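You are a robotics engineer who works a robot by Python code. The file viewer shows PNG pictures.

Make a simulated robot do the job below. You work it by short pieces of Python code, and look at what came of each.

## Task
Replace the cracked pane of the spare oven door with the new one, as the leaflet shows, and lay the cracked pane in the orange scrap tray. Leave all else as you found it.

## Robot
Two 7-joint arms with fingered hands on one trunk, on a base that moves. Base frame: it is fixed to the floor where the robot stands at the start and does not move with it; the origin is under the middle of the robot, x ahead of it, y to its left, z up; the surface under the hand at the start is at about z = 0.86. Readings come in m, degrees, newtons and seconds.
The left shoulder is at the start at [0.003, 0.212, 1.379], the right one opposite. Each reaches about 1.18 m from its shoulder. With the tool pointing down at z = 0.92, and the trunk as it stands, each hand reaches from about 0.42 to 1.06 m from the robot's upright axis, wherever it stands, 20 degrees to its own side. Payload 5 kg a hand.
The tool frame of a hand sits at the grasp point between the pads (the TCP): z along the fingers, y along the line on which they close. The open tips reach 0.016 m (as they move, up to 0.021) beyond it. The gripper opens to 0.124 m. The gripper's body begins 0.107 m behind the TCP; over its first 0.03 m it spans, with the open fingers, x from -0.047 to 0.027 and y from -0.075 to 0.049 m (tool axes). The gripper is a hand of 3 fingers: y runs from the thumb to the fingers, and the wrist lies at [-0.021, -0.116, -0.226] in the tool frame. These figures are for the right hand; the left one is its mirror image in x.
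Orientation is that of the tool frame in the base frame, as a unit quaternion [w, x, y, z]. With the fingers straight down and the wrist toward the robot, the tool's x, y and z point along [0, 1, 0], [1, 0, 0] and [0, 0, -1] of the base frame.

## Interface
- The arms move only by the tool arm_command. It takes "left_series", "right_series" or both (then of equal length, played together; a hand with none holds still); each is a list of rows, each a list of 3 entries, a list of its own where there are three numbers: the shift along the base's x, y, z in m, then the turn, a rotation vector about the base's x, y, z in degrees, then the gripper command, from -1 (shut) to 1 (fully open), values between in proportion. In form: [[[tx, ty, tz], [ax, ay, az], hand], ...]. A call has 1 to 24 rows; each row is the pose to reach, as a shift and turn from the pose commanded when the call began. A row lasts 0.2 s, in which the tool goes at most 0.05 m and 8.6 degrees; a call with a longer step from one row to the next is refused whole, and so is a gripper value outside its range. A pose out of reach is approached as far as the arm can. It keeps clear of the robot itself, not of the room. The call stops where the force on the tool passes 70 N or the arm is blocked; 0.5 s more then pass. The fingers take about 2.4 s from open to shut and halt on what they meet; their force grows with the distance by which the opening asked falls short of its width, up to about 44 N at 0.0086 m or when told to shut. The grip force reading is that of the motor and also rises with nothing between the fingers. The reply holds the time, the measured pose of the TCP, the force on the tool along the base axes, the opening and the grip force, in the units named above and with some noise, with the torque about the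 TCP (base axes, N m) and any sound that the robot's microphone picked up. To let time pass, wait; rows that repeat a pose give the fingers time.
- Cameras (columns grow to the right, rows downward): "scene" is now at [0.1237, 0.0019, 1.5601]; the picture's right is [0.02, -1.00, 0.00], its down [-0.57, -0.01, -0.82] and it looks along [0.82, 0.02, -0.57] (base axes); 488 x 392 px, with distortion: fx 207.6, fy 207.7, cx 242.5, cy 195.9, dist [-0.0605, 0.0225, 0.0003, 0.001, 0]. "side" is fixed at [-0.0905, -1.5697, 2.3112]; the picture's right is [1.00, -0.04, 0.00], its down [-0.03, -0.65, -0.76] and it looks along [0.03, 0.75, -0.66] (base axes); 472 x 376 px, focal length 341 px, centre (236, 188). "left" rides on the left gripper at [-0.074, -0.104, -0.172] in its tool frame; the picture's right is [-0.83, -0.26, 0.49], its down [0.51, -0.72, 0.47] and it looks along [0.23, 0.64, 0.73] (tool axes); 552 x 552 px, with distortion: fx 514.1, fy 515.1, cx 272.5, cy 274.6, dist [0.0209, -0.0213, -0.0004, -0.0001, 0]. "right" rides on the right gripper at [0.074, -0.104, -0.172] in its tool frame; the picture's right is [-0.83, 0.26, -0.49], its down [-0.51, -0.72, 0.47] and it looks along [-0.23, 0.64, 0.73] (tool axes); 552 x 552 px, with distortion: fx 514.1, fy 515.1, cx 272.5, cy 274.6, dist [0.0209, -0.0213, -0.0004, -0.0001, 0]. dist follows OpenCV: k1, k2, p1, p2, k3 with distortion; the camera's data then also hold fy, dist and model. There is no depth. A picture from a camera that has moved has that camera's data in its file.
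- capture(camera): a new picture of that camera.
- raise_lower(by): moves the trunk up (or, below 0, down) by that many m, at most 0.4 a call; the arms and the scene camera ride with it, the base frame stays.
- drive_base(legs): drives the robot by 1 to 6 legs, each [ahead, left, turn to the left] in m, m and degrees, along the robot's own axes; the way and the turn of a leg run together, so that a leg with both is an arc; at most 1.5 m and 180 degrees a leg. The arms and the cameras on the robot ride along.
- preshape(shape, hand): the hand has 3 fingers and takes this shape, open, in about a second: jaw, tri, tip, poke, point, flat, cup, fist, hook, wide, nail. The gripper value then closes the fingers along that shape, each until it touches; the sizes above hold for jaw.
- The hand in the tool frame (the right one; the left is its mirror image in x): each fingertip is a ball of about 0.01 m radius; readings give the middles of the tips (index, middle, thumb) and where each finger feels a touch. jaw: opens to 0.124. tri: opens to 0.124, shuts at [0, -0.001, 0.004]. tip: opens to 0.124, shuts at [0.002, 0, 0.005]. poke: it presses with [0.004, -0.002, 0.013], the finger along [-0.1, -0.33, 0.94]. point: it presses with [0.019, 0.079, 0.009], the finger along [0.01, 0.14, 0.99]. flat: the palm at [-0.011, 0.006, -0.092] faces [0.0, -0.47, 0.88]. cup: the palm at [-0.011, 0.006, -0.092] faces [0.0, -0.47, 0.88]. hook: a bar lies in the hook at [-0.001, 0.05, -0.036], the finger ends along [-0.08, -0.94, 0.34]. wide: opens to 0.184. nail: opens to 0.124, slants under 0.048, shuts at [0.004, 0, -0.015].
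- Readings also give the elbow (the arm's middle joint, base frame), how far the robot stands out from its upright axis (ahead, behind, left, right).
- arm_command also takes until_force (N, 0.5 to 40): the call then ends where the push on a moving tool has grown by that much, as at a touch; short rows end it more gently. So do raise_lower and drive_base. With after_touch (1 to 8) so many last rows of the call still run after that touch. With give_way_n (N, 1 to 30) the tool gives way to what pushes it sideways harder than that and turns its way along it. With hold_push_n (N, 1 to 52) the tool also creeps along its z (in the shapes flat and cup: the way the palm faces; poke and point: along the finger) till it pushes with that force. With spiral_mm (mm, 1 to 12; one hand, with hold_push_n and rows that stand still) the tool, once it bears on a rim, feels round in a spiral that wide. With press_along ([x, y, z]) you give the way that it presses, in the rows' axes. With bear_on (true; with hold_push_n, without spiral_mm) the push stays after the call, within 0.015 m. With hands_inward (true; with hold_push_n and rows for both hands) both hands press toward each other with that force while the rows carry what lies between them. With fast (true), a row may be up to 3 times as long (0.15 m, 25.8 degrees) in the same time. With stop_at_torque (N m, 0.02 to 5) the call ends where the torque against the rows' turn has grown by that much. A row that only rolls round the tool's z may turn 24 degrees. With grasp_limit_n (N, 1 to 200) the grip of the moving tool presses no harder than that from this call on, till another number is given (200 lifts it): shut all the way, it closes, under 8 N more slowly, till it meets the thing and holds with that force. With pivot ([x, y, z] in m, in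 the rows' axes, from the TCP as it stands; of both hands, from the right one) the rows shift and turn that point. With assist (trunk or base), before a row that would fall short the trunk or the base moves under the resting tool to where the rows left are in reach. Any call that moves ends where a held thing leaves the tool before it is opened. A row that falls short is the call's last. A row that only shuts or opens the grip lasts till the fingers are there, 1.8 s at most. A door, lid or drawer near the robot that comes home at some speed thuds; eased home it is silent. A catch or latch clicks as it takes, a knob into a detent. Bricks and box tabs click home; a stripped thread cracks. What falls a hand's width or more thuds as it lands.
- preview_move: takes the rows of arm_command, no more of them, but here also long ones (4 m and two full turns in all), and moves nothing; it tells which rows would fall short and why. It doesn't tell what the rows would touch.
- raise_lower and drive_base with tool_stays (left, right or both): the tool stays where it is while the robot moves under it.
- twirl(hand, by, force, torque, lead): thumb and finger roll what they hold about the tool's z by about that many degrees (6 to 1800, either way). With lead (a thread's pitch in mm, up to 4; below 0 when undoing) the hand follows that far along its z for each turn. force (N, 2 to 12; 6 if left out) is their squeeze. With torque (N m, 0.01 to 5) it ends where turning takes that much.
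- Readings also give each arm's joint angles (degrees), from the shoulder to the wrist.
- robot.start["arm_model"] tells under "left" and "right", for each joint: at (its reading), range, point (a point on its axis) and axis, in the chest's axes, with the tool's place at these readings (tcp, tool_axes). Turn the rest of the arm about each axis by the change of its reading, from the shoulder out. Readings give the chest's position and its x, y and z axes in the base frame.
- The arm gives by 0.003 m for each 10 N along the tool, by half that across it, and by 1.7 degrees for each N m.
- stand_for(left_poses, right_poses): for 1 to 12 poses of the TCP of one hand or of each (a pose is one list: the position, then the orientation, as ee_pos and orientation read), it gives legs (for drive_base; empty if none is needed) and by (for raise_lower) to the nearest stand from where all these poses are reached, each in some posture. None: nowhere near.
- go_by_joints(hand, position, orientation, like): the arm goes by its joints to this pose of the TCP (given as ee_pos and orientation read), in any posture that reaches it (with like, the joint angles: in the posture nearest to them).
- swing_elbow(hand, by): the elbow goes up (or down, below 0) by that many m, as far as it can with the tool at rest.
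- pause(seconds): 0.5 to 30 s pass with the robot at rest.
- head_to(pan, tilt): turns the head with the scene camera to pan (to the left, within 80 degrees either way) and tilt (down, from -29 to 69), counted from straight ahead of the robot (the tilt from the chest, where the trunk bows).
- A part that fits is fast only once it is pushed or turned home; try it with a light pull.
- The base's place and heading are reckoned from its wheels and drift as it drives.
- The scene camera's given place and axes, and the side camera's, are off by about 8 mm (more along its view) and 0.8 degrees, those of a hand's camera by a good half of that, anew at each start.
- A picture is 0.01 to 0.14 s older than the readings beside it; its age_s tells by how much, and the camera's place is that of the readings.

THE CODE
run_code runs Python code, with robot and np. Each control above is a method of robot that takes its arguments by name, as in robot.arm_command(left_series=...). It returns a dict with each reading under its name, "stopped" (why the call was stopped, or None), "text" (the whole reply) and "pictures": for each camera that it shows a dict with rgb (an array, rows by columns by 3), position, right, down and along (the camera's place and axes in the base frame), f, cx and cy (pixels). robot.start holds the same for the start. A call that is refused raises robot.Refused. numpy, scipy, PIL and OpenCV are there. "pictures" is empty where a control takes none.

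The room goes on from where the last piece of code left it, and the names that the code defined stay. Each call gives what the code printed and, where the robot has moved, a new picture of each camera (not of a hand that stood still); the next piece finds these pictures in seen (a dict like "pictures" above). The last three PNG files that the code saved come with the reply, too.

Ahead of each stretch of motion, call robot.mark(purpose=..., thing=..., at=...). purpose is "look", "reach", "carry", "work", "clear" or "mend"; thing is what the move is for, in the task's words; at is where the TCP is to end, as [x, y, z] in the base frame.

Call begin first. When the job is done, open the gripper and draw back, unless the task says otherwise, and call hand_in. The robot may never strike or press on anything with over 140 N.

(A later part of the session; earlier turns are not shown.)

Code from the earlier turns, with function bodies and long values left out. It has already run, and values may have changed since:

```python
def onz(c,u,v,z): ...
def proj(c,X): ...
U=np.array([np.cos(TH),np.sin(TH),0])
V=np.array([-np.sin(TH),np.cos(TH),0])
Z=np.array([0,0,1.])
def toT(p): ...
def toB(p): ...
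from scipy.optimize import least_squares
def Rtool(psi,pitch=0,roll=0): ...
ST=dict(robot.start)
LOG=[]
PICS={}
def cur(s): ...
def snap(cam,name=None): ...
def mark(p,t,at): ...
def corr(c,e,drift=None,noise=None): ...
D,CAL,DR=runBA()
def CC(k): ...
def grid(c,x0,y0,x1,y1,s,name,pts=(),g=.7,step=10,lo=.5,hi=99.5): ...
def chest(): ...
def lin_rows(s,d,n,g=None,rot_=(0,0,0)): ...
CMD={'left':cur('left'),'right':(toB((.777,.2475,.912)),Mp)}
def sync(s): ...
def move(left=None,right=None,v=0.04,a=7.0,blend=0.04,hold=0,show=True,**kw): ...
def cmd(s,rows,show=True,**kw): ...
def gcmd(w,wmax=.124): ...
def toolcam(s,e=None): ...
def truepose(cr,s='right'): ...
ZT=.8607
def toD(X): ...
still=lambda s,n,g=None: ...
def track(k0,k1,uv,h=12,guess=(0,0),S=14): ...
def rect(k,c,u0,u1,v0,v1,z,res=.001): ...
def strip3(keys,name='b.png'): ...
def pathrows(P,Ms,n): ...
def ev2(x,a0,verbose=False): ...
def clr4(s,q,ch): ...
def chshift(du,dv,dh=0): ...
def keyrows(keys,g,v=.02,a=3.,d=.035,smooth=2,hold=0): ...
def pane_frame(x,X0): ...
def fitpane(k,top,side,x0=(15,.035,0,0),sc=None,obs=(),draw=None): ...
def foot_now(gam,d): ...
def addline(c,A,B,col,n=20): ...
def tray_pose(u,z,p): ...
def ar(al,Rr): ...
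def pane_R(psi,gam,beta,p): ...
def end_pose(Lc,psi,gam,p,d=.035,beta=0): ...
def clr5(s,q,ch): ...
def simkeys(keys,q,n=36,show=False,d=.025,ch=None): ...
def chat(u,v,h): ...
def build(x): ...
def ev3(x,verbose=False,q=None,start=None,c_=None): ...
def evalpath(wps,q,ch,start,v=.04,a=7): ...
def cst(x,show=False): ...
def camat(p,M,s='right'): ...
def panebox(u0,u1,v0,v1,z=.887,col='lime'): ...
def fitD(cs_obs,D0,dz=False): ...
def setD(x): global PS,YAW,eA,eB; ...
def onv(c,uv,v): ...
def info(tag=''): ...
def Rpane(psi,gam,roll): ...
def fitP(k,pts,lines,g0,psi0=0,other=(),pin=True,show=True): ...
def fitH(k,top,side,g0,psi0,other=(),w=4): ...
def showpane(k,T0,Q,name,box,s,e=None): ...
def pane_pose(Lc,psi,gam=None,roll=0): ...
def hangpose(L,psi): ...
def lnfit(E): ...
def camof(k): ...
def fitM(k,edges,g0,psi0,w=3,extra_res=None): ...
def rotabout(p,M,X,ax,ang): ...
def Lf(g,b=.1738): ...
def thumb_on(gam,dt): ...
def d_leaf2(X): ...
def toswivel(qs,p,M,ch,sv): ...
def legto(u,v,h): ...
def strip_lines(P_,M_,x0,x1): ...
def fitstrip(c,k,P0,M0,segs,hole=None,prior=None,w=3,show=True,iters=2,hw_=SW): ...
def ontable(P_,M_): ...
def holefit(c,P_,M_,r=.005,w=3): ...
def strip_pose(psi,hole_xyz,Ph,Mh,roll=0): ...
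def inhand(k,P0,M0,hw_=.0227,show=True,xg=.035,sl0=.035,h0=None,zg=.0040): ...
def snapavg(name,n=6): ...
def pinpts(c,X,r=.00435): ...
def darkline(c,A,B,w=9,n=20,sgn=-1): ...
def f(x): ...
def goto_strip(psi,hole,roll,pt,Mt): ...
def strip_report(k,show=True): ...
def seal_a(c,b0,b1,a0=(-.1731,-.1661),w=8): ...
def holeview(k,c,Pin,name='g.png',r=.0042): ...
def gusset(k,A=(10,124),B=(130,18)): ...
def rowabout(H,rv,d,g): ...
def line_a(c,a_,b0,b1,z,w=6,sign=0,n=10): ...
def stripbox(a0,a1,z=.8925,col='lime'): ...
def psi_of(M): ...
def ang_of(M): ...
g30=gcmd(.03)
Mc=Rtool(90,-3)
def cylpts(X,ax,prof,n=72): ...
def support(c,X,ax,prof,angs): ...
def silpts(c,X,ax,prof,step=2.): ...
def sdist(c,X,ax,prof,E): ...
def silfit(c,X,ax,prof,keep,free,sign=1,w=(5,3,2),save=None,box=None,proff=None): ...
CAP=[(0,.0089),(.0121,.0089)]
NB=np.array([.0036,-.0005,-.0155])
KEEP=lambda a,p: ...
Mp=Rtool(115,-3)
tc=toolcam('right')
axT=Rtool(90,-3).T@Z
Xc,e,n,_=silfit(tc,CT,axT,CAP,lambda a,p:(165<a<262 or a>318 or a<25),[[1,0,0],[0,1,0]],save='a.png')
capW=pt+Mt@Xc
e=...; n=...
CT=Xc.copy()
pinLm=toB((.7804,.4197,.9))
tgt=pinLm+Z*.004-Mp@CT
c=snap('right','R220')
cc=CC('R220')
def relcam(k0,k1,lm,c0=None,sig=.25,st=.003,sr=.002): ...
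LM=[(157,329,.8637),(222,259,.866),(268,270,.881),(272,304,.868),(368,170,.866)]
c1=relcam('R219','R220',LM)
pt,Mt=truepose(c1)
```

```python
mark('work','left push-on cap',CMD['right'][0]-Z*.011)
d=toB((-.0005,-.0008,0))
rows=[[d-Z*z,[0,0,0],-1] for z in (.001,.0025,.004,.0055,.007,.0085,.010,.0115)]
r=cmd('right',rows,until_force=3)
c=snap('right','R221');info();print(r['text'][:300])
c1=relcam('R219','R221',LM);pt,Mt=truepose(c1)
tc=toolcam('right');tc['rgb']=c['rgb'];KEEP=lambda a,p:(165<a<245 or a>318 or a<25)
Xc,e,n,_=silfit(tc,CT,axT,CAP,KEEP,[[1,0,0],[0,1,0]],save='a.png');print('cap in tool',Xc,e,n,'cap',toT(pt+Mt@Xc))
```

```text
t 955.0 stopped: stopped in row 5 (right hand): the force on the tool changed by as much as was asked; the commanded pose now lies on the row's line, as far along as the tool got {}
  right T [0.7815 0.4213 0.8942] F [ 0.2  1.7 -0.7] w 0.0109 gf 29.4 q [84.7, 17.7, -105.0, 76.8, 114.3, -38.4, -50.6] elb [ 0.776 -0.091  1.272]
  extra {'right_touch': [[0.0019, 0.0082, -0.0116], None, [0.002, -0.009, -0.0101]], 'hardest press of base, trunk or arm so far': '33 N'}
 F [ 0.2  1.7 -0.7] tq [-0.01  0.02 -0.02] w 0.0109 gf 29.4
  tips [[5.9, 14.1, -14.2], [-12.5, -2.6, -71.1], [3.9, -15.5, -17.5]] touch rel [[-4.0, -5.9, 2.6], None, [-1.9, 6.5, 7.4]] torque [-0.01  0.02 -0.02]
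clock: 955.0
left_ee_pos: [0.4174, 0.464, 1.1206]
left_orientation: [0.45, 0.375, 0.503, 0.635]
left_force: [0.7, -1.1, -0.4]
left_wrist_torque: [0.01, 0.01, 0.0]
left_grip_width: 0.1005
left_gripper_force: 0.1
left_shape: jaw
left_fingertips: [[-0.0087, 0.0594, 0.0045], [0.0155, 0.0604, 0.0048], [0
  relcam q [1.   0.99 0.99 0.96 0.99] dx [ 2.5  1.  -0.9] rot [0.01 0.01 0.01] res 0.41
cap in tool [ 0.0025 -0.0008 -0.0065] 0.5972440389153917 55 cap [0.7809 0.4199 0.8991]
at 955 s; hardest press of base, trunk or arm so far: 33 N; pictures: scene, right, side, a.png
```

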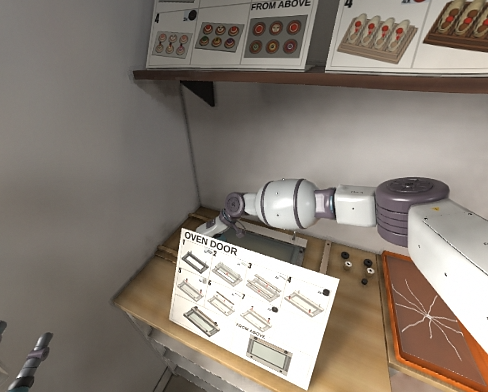

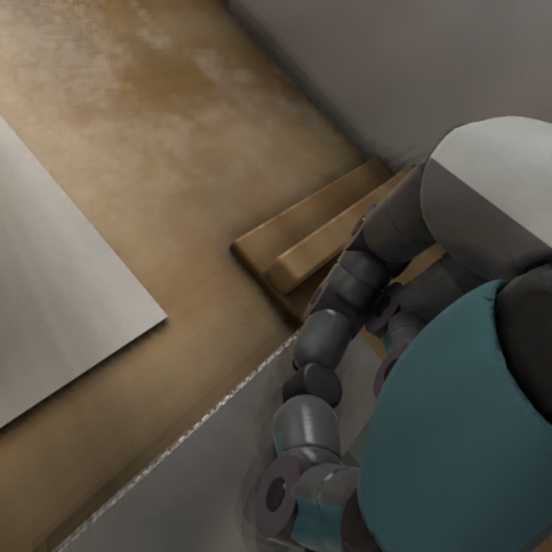

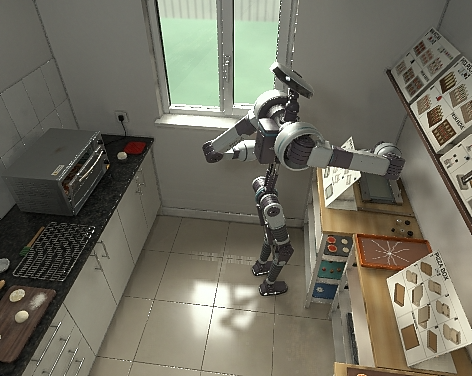

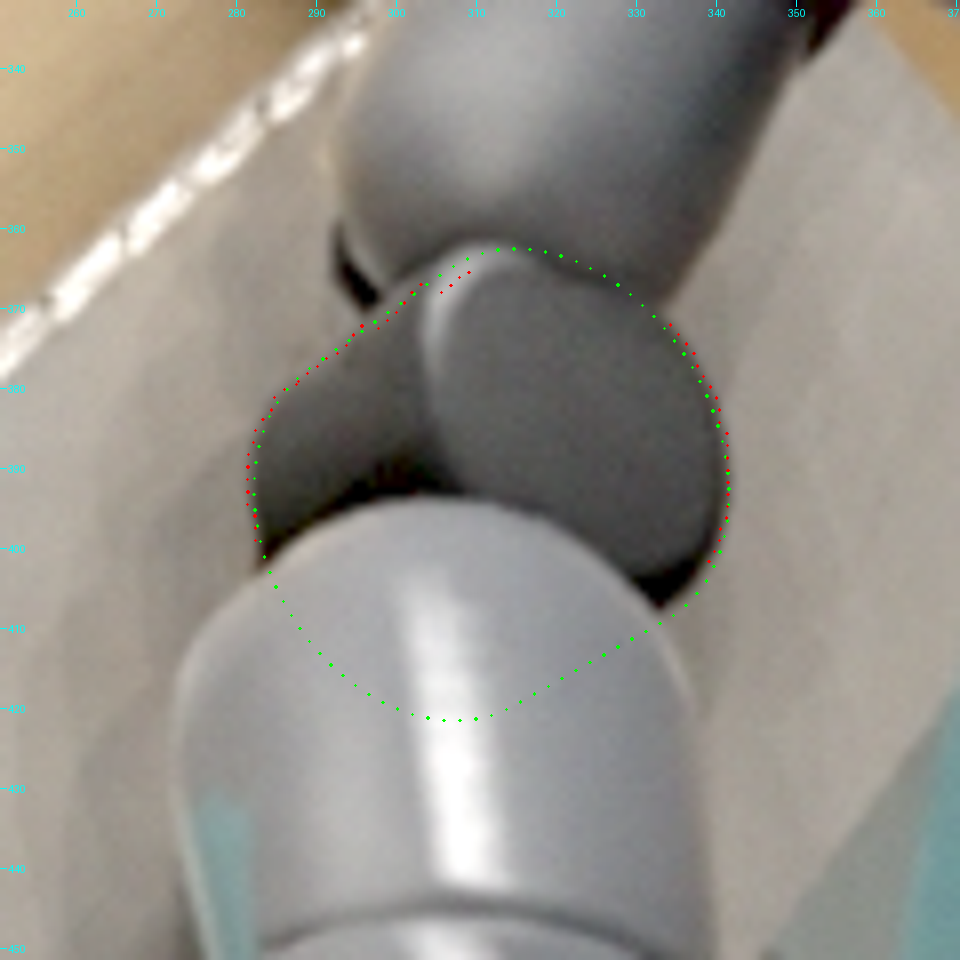

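```python
r=cmd('right',still('right',6),hold_push_n=16,spiral_mm=2,press_along=[0,0,-1])
c=snap('right','R222');info();print([l for l in r['text'].split('\n') if not l.startswith(('left','right','chest'))])
c1=relcam('R219','R222',LM);pt,Mt=truepose(c1)
tc=toolcam('right');tc['rgb']=c['rgb']
Xc,e,n,_=silfit(tc,CT,axT,CAP,KEEP,[[1,0,0],[0,1,0]],save='a.png');print('cap in tool',Xc,e,n,'cap',toT(pt+Mt@Xc))
```

```text
t 972.4 stopped: None {}
  right T [0.7831 0.4218 0.886 ] F [-3.2  0.2  5.6] w 0.0107 gf 29.6 q [81.0, 17.8, -100.2, 74.9, 112.7, -41.8, -52.5] elb [ 0.77  -0.092  1.246]
  extra {'left_mean force': [-0.05, 0.0, 0.05], 'right_mean force': [0.37, 0.68, 5.54], 'right_touch': [[0.0018, 0.008, -0.0081], None, [0.0018, -0.0087, -0.0104]], 'the right tool went since the first touch': [0.0005, 0.0001, 0.0001], 'hardest press of base, trunk or arm so far': '33 N'}
 F [-3.2  0.2  5.6] tq [ 0.02 -0.03 -0.01] w 0.0107 gf 29.6
  tips [[5.9, 14.1, -14.2], [-12.5, -2.6, -71.1], [3.3, -16.8, -16.6]] touch rel [[-4.1, -6.1, 6.1], None, [-1.5, 8.1, 6.2]] torque [ 0.02 -0.03 -0.01]
['clock: 972.4', 'the right tool went since the first touch: [0.0005, 0.0001, 0.0001]', 'trunk travel left (down, up): [-0.564, 0.0]', 'robot x, y, heading: [0.2327, -0.0054, 11.8]', 'stands out: [0.757, 0.422, 0.485, 0.412]', 'head pan, tilt: [1.1, 34.8]', 'hardest press of base, trunk or arm so far: 33 N', 'stops so far: 5']
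  relcam q [1.   0.99 0.98 0.97 0.99] dx [ 0.8  0.1 -0.6] rot [-0.02 -0.01 -0.07] res 0.17
cap in tool [ 0.0022 -0.0005 -0.0065] 0.6298301818168284 55 cap [0.7815 0.4205 0.8923]
at 972 s; hardest press of base, trunk or arm so far: 33 N; pictures: scene, right, side, a.png
```

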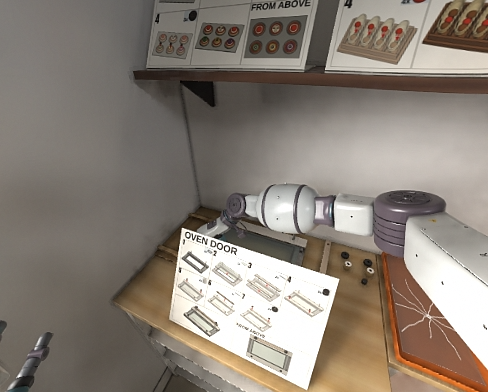

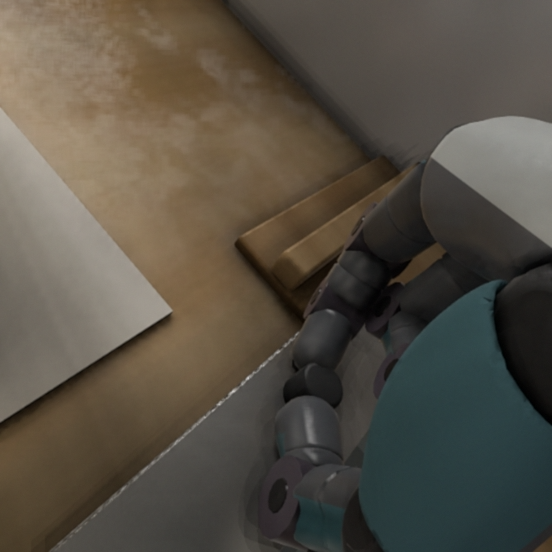

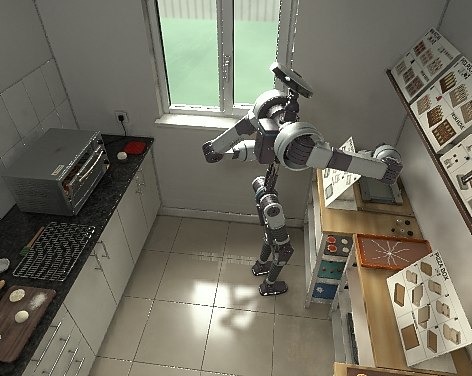

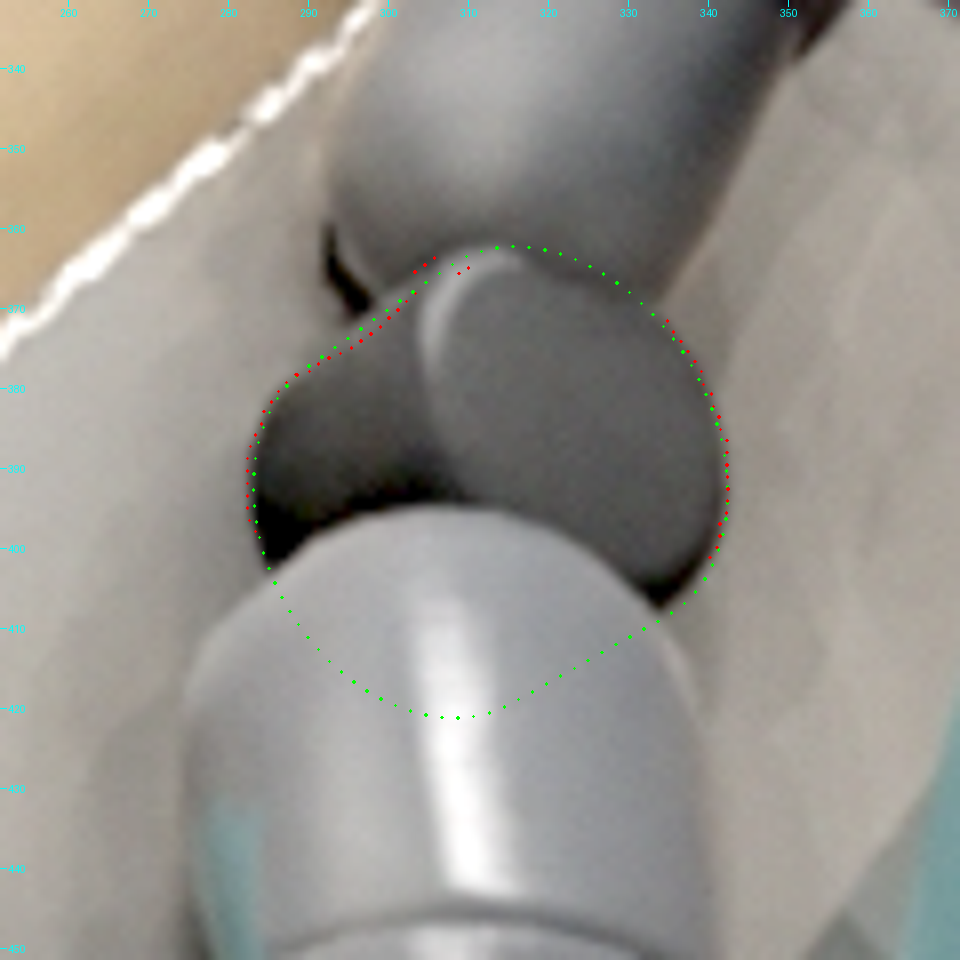

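```python
def txt(r): print([l for l in r['text'].split('\n') if not l.startswith(('left','right','chest','trunk','robot x','stands','head','stops'))])
r=cmd('right',still('right',7),hold_push_n=20);txt(r);info()
r=cmd('right',lin_rows('right',Z*.011,11),until_force=24);txt(r);info()
```

```text
t 974.3 stopped: None {}
  right T [0.7805 0.4155 0.883 ] F [ -7.9 -20.9  18.3] w 0.006 gf 30.3 q [80.5, 18.1, -100.1, 75.1, 112.2, -41.6, -52.7] elb [ 0.769 -0.095  1.242]
  extra {'left_mean force': [-0.04, -0.18, 0.09], 'right_mean force': [-5.94, -8.89, 17.27], 'right_touch': [[0.0058, 0.0071, -0.0176], None, [-0.0029, -0.0056, -0.0125]], 'hardest press of base, trunk or arm so far': '33 N'}
['clock: 974.3', 'hardest press of base, trunk or arm so far: 33 N']
 F [ -7.9 -20.9  18.3] tq [ 0.17 -0.25  0.08] w 0.006 gf 30.3
  tips [[11.3, 6.1, -18.5], [-12.5, -2.6, -71.1], [-1.6, -11.1, -21.0]] touch rel [[-5.5, 1.0, 0.9], None, [-1.3, 5.5, 8.5]] torque [ 0.17 -0.25  0.08]
t 976.9 stopped: None {}
  right T [0.7787 0.4146 0.8846] F [-12.1 -20.6  -0.6] w 0.0 gf 30.4 q [80.8, 18.6, -100.2, 76.2, 111.4, -41.4, -51.9] elb [ 0.772 -0.101  1.246]
  extra {'right_touch': [[0.0016, 0.0052, -0.0154], None, [-0.0054, -0.0029, -0.0122]], 'hardest press of base, trunk or arm so far': '33 N'}
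['clock: 976.9', 'hardest press of base, trunk or arm so far: 33 N']
 F [-12.1 -20.6  -0.6] tq [ 0.28 -0.34  0.1 ] w 0.0 gf 30.4
  tips [[7.9, 0.3, -18.1], [-12.5, -2.6, -71.1], [-3.2, -10.4, -18.8]] touch rel [[-6.3, 4.9, 2.7], None, [-2.2, 7.5, 6.6]] torque [ 0.28 -0.34  0.1 ]
at 977 s; hardest press of base, trunk or arm so far: 33 N; pictures: scene, right, side
```

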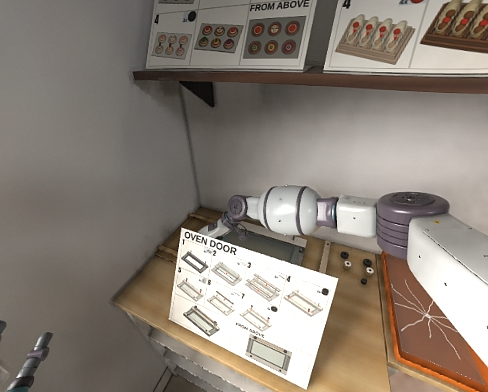

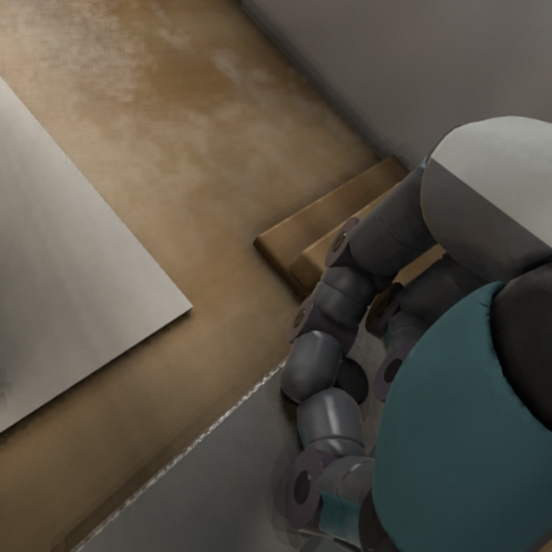

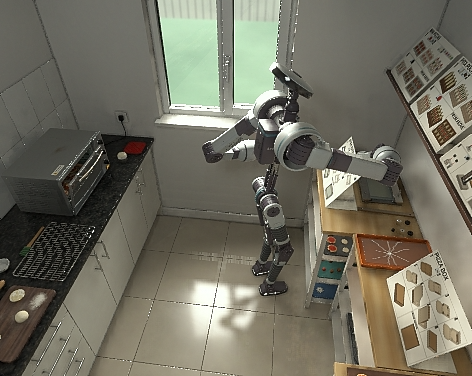

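```python
mark('mend','left push-on cap',cur('right')[0]+Z*.02)
r=cmd('right',[[[0,0,0],[0,0,0],g30]]*2+[[Z*z,[0,0,0],g30] for z in (.005,.012,.018,.018,.018)]);txt(r);info();sync('right')
c=snap('right','R223');cc=CC('R223')
grid(c,220,320,380,480,6,'a.png',[(*proj(cc,pinLm)[0],'red')],g=.6)
```

```text
t 980.7 stopped: None {}
  right T [0.7835 0.4216 0.9036] F [-0.1 -1.1 -0.1] w 0.0313 gf 0.0 q [81.7, 18.4, -99.2, 76.3, 111.4, -42.7, -50.4] elb [ 0.773 -0.097  1.251]
  extra {'left_mean force': [-0.2, 0.15, 0.07], 'right_mean force': [-0.07, 0.13, 0.1], 'hardest press of base, trunk or arm so far': '33 N'}
['clock: 980.7', 'hardest press of base, trunk or arm so far: 33 N']
 F [-0.1 -1.1 -0.1] tq [-0.    0.01  0.03] w 0.0313 gf 0.0
  tips [[4.1, 24.9, -14.2], [-13.1, -4.4, -56.1], [2.3, -25.6, -15.9]] touch rel None torque [-0.    0.01  0.03]
at 981 s; hardest press of base, trunk or arm so far: 33 N; pictures: scene, right, side, a.png
```

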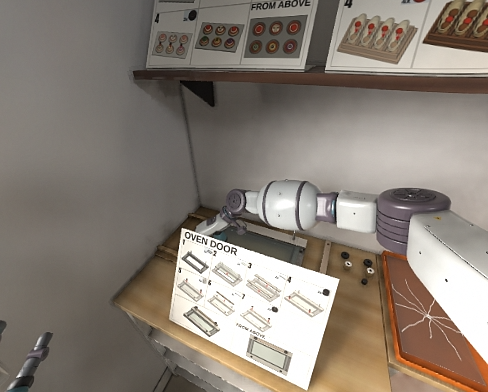

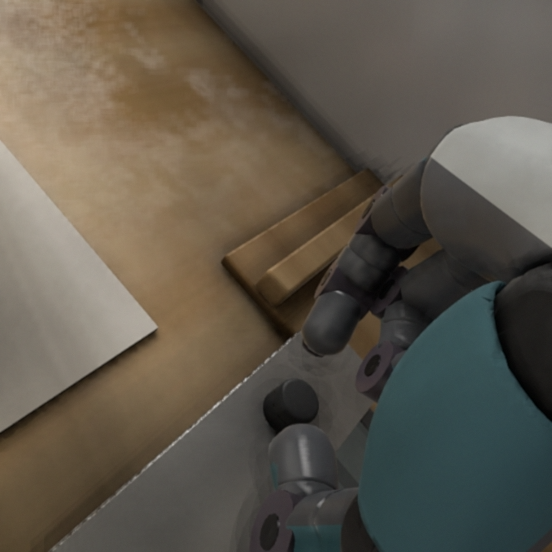

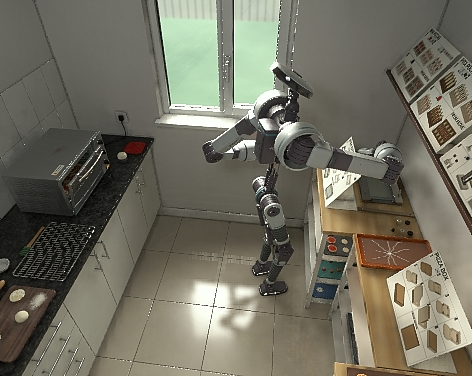

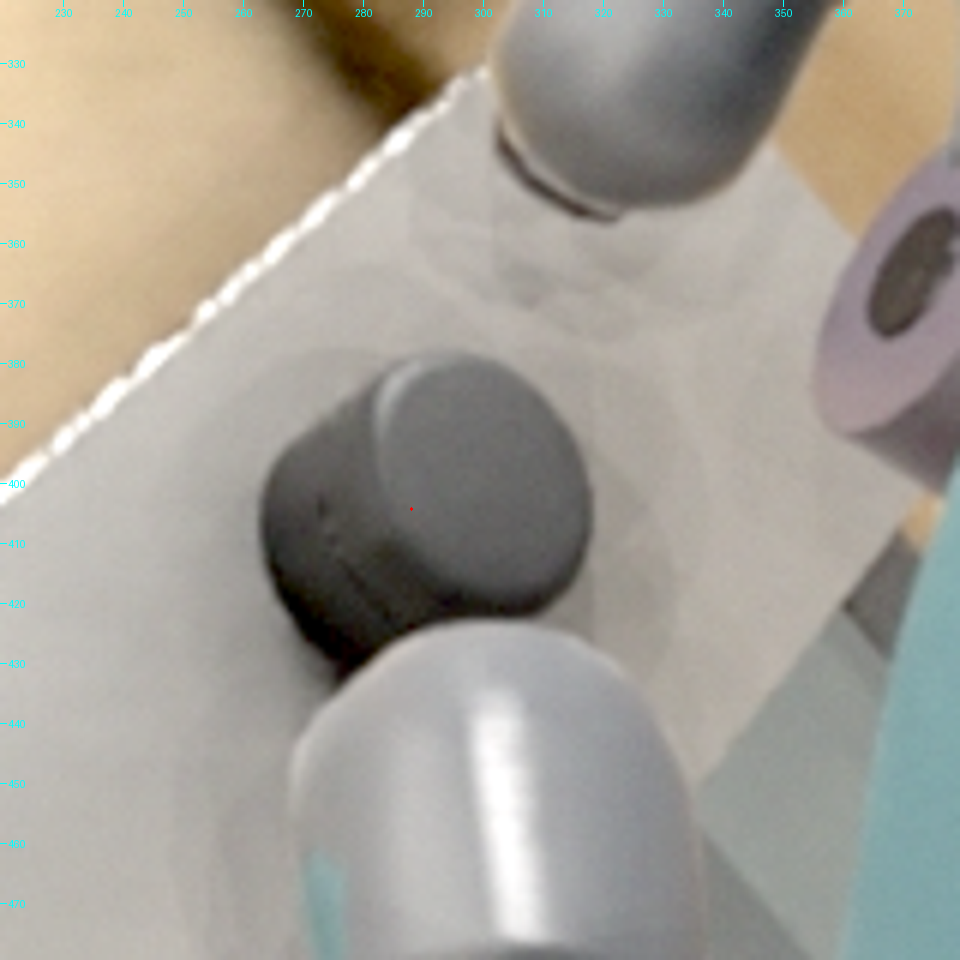

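```python
c1=relcam('R219','R223',LM)
Xc,e,n,_=silfit(c1,toB((.781,.42,.8923)),Z,CAP,lambda a,p:(150<a or a<50),[U,V],save='a.png');print('cap',toT(Xc),e)
print(len(LOG),type(LOG[0]),list(LOG[-1].keys()))
for i,l in enumerate(LOG):
    for k,v in l.items():
        if ('sound' in k or 'hear' in k or 'micro' in k) : print(i,l.get('clock'),k,v)
```

```text
relcam q [1.   1.   0.99 0.98 0.99] dx [-0.7  0.5 -1.7] rot [ 0.11 -0.13 -0.02] res 1.12
cap [0.781  0.4212 0.8923] 0.18934295344365637
365 <class 'dict'> ['stopped', 'text', 'clock', 'left_ee_pos', 'left_orientation', 'left_force', 'left_mean force', 'left_wrist_torque', 'left_grip_width', 'left_gripper_force', 'left_shape', 'left_fingertips', 'left_joint angles', 'left_elbow', 'right_ee_pos', 'right_orientation', 'right_force', 'right_mean force', 'right_wrist_torque', 'right_grip_width', 'right_gripper_force', 'right_shape', 'right_fingertips', 'right_joint angles', 'right_elbow', "right joints allow a turn about the tool's z of", 'trunk travel left (down, up)', 'robot x, y, heading', 'stands out', 'chest position', 'chest axes', 'head pan, tilt', 'hardest press of base, trunk or arm so far', 'stops so far']
100 370.8 heard pop
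109 388.4 heard pop
at 981 s; hardest press of base, trunk or arm so far: 33 N; pictures: a.png
```

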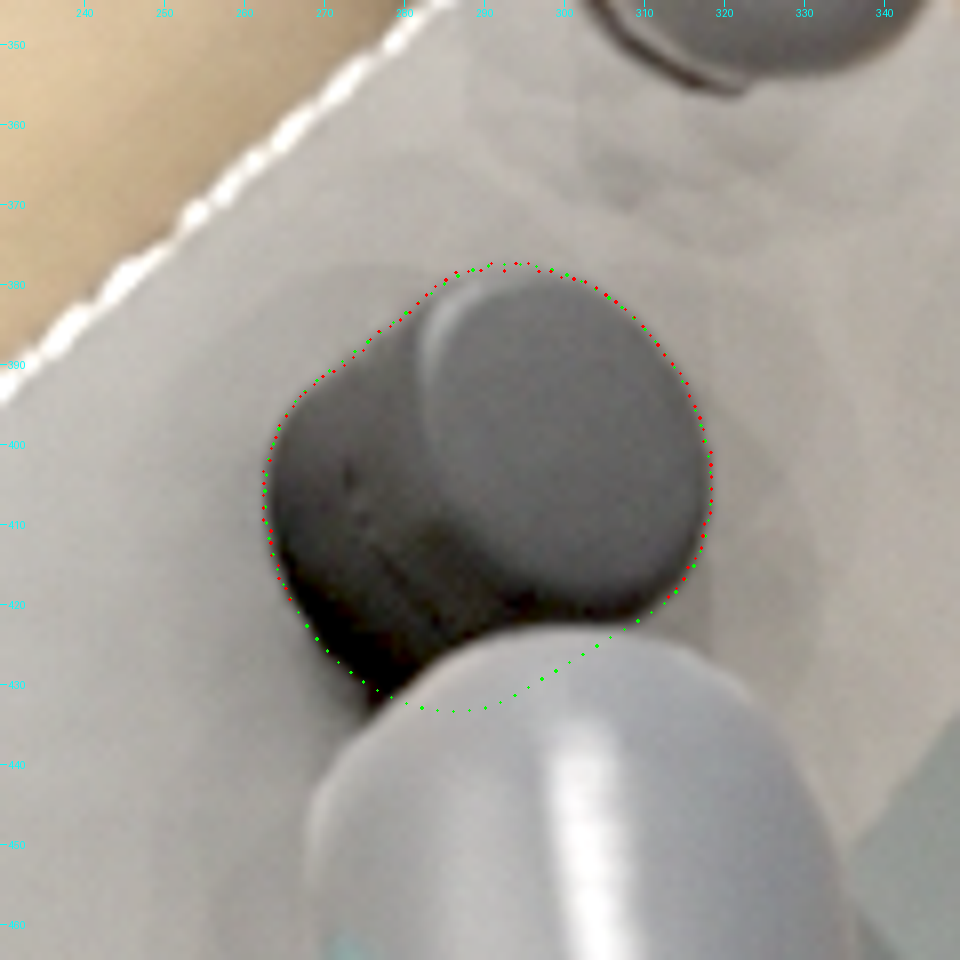

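```python
pt,Mt=truepose(c1);capLp=toB((.7808,.4205,.9045))
d=capLp-(pt+Mt@np.array([.004,-.0005,-.006]));print(toT(d));d[2]=0
mark('work','left push-on cap',CMD['right'][0]+d-Z*.006)
r=cmd('right',[[d*.5+Z*.002,[0,0,0],gcmd(.018)],[d+Z*.003,[0,0,0],gcmd(.006)],[d+Z*.003,[0,0,0],-1],[d+Z*.003,[0,0,0],-1]],grasp_limit_n=15);info()
c=snap('right','R224');c1=relcam('R219','R224',LM);pt,Mt=truepose(c1);t=np.array(ST['right_fingertips']);print('mid',toT(pt+Mt@((t[0]+t[2])/2)))
grid(c,220,320,380,480,6,'a.png',[(*proj(c1,capLp)[0],'red')],g=.6)
```

```text
[ 0.0011  0.0001 -0.0028]
t 982.8 stopped: None {}
  right T [0.785  0.4221 0.9071] F [-0.2 -0.1  0.5] w 0.0002 gf 15.1 q [81.9, 18.4, -99.0, 76.3, 111.4, -43.0, -50.3] elb [ 0.774 -0.1    1.255]
  extra {'left_mean force': [0.09, -0.16, 0.32], 'right_mean force': [-0.08, -0.08, 0.31], 'hardest press of base, trunk or arm so far': '33 N'}
 F [-0.2 -0.1  0.5] tq [-0.01 -0.01  0.01] w 0.0002 gf 15.1
  tips [[6.5, 4.7, -15.2], [-12.6, -3.5, -61.2], [2.8, -10.0, -17.1]] touch rel None torque [-0.01 -0.01  0.01]
  relcam q [1.   1.   0.99 0.98 0.99] dx [ 0.8  0.4 -1.9] rot [ 0.19 -0.09  0.1 ] res 1.17
mid [0.7815 0.4183 0.9202]
at 983 s; hardest press of base, trunk or arm so far: 33 N; pictures: scene, right, side, a.png
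```

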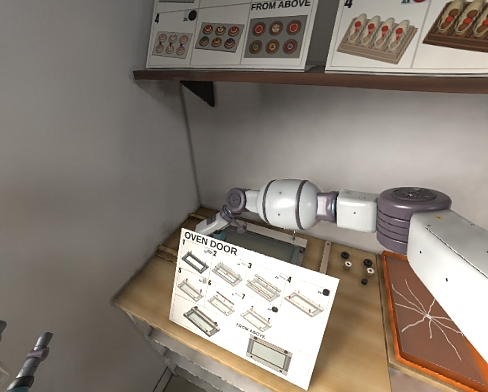

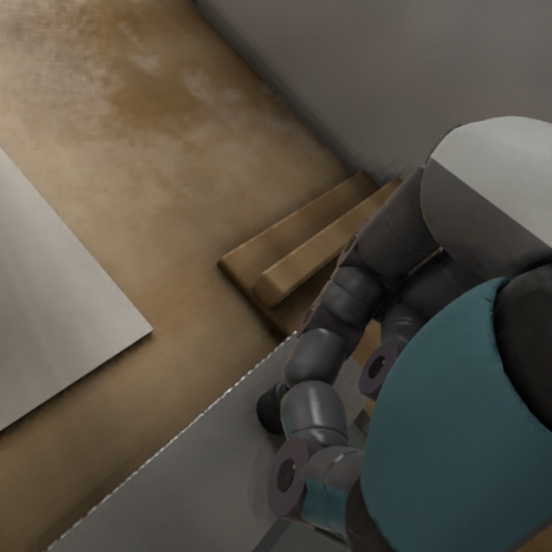

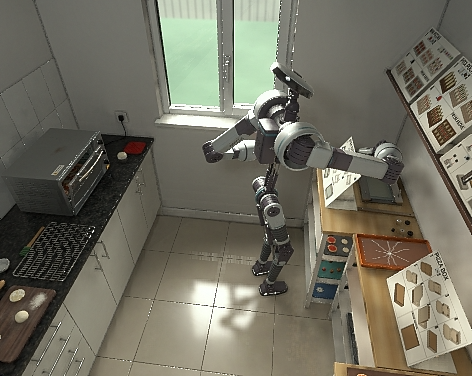

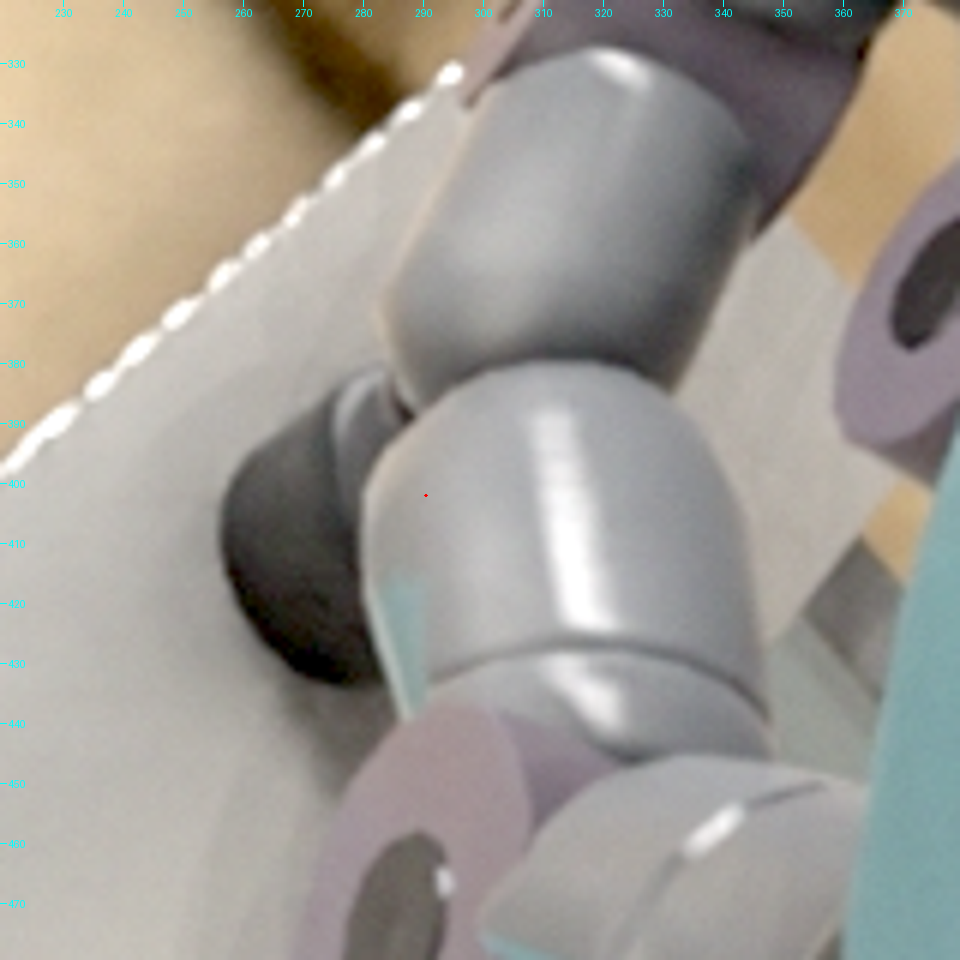

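```python
d=toB((-.0007,.0012,0))
rows=[[d-Z*z,[0,0,0],-1] for z in (.002,.005,.007,.009,.011,.013,.015,.017,.019)]
r=cmd('right',rows,until_force=18);txt(r);info()
c=snap('right','R225');grid(c,220,320,380,480,6,'a.png',g=.6)
```

```text
t 985.1 stopped: stopped in row 9 (right hand): the force on the tool changed by as much as was asked; the commanded pose now lies on the row's line, as far along as the tool got {'heard': 'snap'}
  right T [0.7846 0.4241 0.9002] F [-1.1 -1.   2.1] w 0.0002 gf 15.2 q [81.8, 18.0, -99.4, 75.6, 111.7, -42.6, -50.8] elb [ 0.772 -0.093  1.25 ]
  extra {'heard': 'snap', 'hardest press of base, trunk or arm so far': '33 N'}
['clock: 985.1', 'heard: snap', 'hardest press of base, trunk or arm so far: 33 N', "stopped in row 9 (right hand): the force on the tool changed by as much as was asked; the commanded pose now lies on the row's line, as far along as the tool got"]
 F [-1.1 -1.   2.1] tq [-0.03  0.    0.03] w 0.0002 gf 15.2
  tips [[7.9, 4.3, -16.7], [-13.0, -2.7, -70.6], [2.8, -10.0, -17.1]] touch rel None torque [-0.03  0.    0.03]
at 985 s; hardest press of base, trunk or arm so far: 33 N; pictures: scene, right, side, a.png
```

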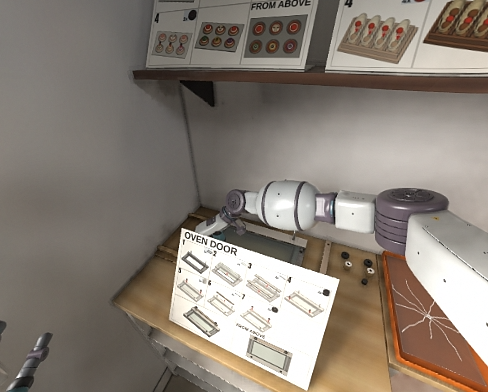

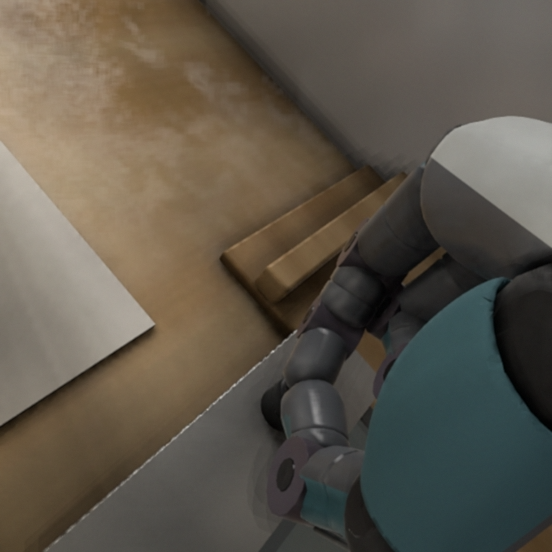

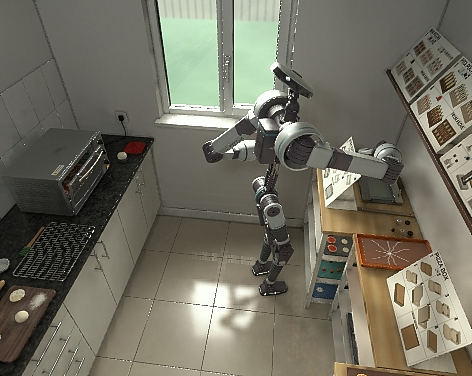

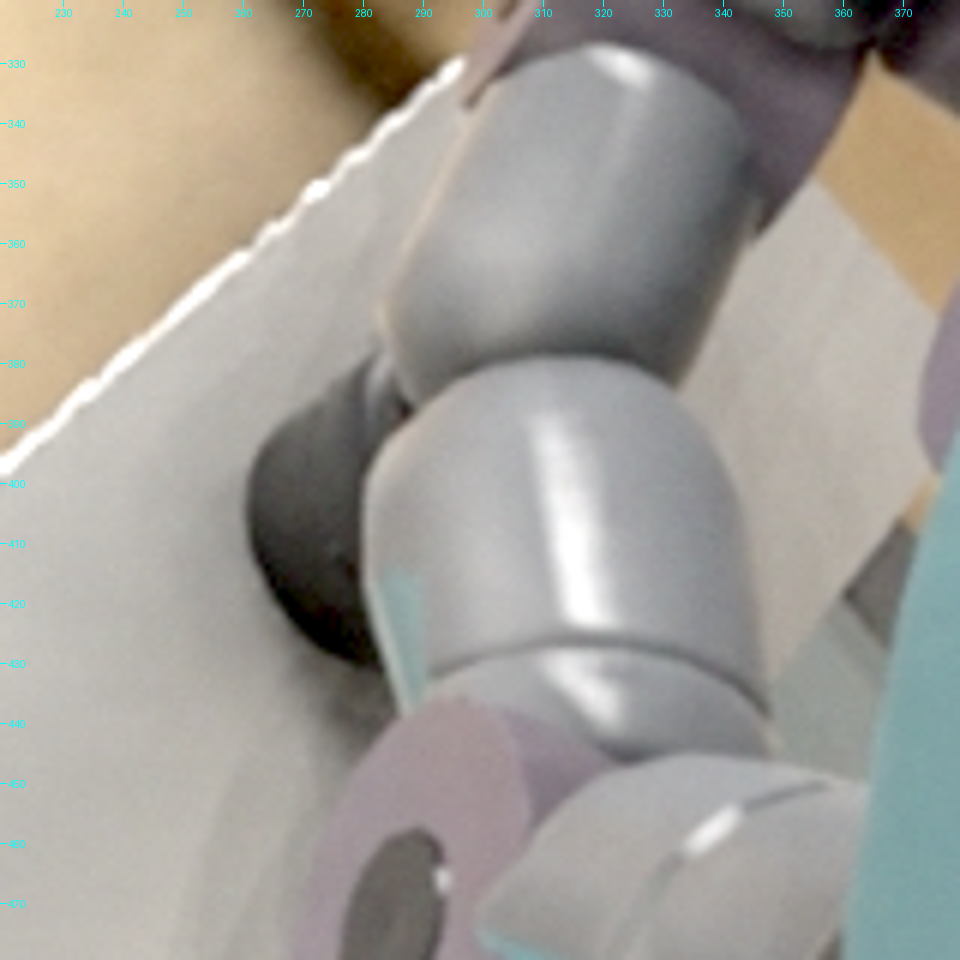

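```python
capR=toB((.9013,-.1262,ZT));hov=capR+Z*.031-Mc@NB;p0=CMD['right'][0]
w=[(p0+Z*.025,Mp,-1),(toB((.82,.25,.95)),Rtool(108,-3),g30),(hov+Z*.05+V*.04-U*.02,Mc,g30),(hov+Z*.02,Mc,g30),(hov,Mc,g30)]
print(toT(hov),evalpath(w,np.array(ST['right_joint angles']),chest(),CMD['right'],v=.045))
mark('reach','right push-on cap',hov-Z*.021)
r=move(right=w,v=.045,blend=.03,hold=3)
c=snap('right','R226');cc=CC('R226');info()
X,e,n,_=silfit(cc,capR,Z,CAP,lambda a,p:(a>125 or a<5),[U,V],w=(8,4,2),save='a.png');pt,Mt=truepose(cc);print(toT(X),e,'true',toT(pt),'cmd',toT(CMD['right'][0]),'off',toT(X-(pt+Mt@NB)))
```

```text
[ 0.9049 -0.1249  0.8762] (15, {'leaf': (0.067, 'finger'), 'table': (0.048, 'palm')}, 39, [77, 72, -100, 94, 125, -39, -73], 107)
t 989.2 stopped: None {}
  right T [ 0.9045 -0.1279  0.875 ] F [ 0.1  0.6 -0.9] w 0.029 gf 0.1 q [76.6, 72.5, -99.9, 93.7, 126.2, -39.4, -74.4] elb [ 0.633 -0.509  1.31 ]
  extra {'left_mean force': [-0.01, -0.23, 0.13], 'right_mean force': [-0.15, -0.28, -0.44], 'hardest press of base, trunk or arm so far': '33 N'}
 F [ 0.1  0.6 -0.9] tq [0.02 0.01 0.01] w 0.029 gf 0.1
  tips [[4.2, 24.7, -14.1], [-12.0, -4.5, -56.9], [2.1, -26.1, -16.0]] touch rel None torque [0.02 0.01 0.01]
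[ 0.9021 -0.1277  0.8607] 0.6889023831059831 true [ 0.9036 -0.1266  0.8744] cmd [ 0.9049 -0.1249  0.8762] off [ 0.0021  0.0002 -0.0292]
at 989 s; hardest press of base, trunk or arm so far: 33 N; pictures: scene, right, side, a.png
```

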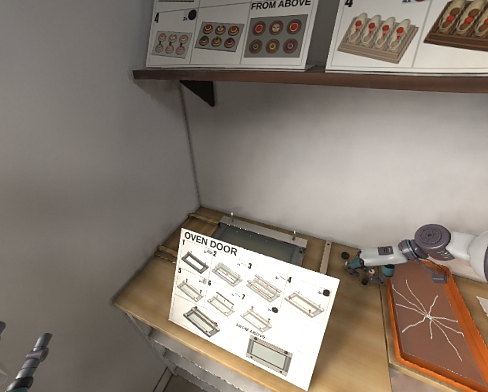

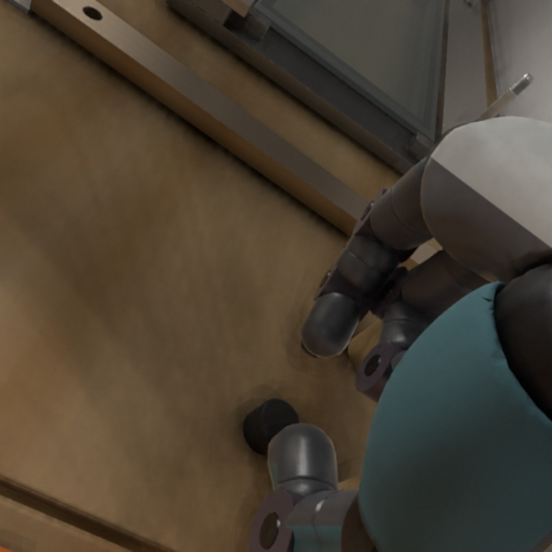

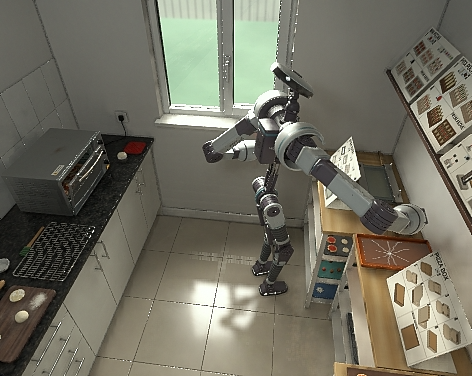

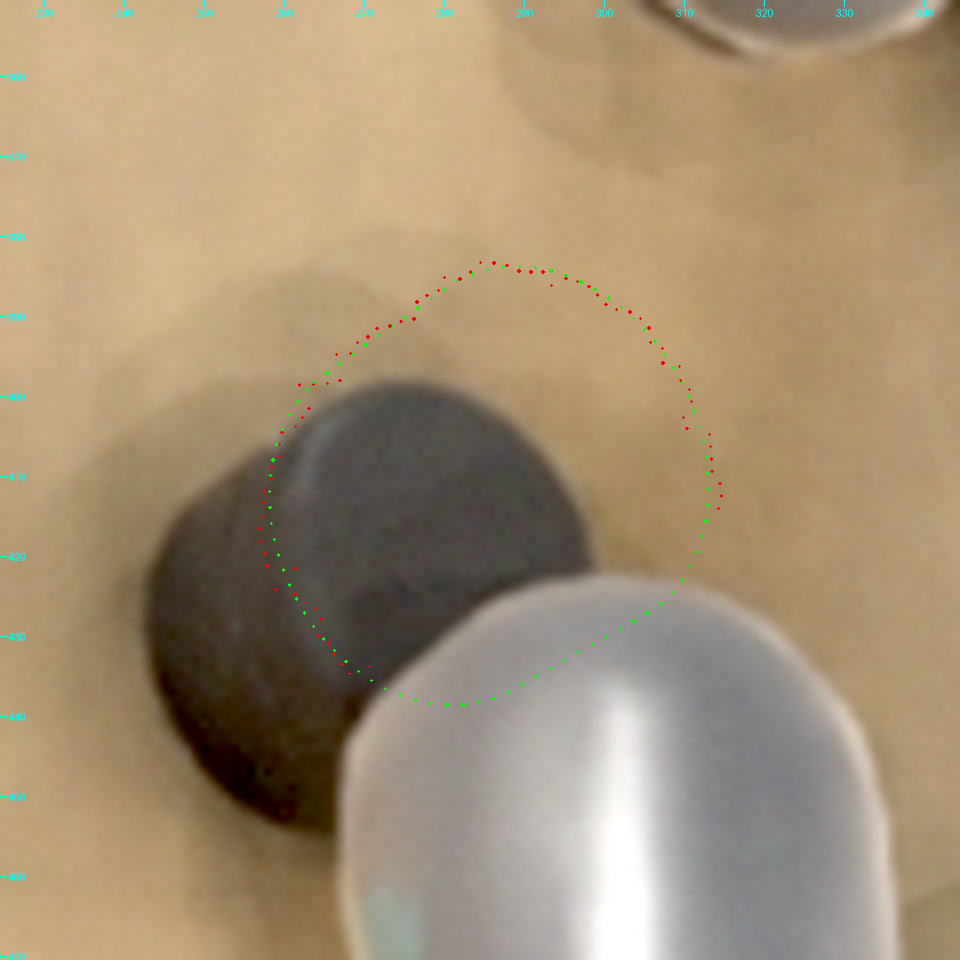

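```python
X0=onz(cc,279,419,ZT+.0121)-Z*.0121
X,e,n,_=silfit(cc,X0,Z,CAP,lambda a,p:(110<a<340),[U,V],w=(4,3,2),save='a.png');print(toT(X),e,'off',toT(X-(pt+Mt@NB)))
```

```text
[ 0.8977 -0.1365  0.8607] 0.14542487320646913 off [-0.0023 -0.0085 -0.0292]
at 989 s; hardest press of base, trunk or arm so far: 33 N; pictures: a.png
```

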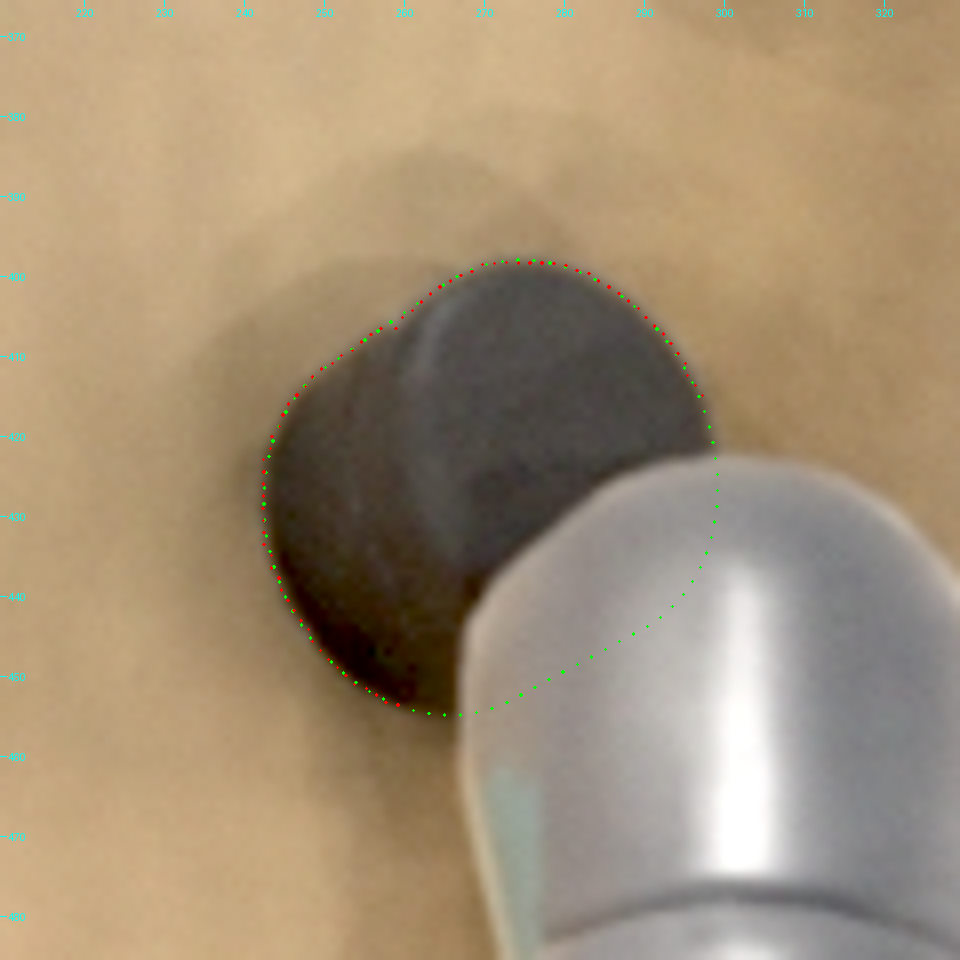

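```python
cS=camof('S215');grid(PICS['S215'],320,235,390,295,14,'a.png',g=.8,step=5)
for nm,uv,z in [('capL',(342.2,273.0),.0121),('capR',(363.5,280.2),.0121),('spL',(347.8,263.5),.026),('spR',(370.2,270.2),.026),('nutL',(344.7,253.8),.0134),('nutR',(367.8,261.2),.0134)]:
    print(nm,toT(onz(cS,*uv,ZT+z)))
```

```text
capL [ 0.9009 -0.0637  0.8728]
capR [ 0.8982 -0.1352  0.8728]
spL [ 0.94   -0.0782  0.8867]
spR [ 0.9395 -0.1545  0.8867]
nutL [ 0.9954 -0.0689  0.8741]
nutR [ 0.991  -0.1529  0.8741]
at 989 s; hardest press of base, trunk or arm so far: 33 N; pictures: a.png
```

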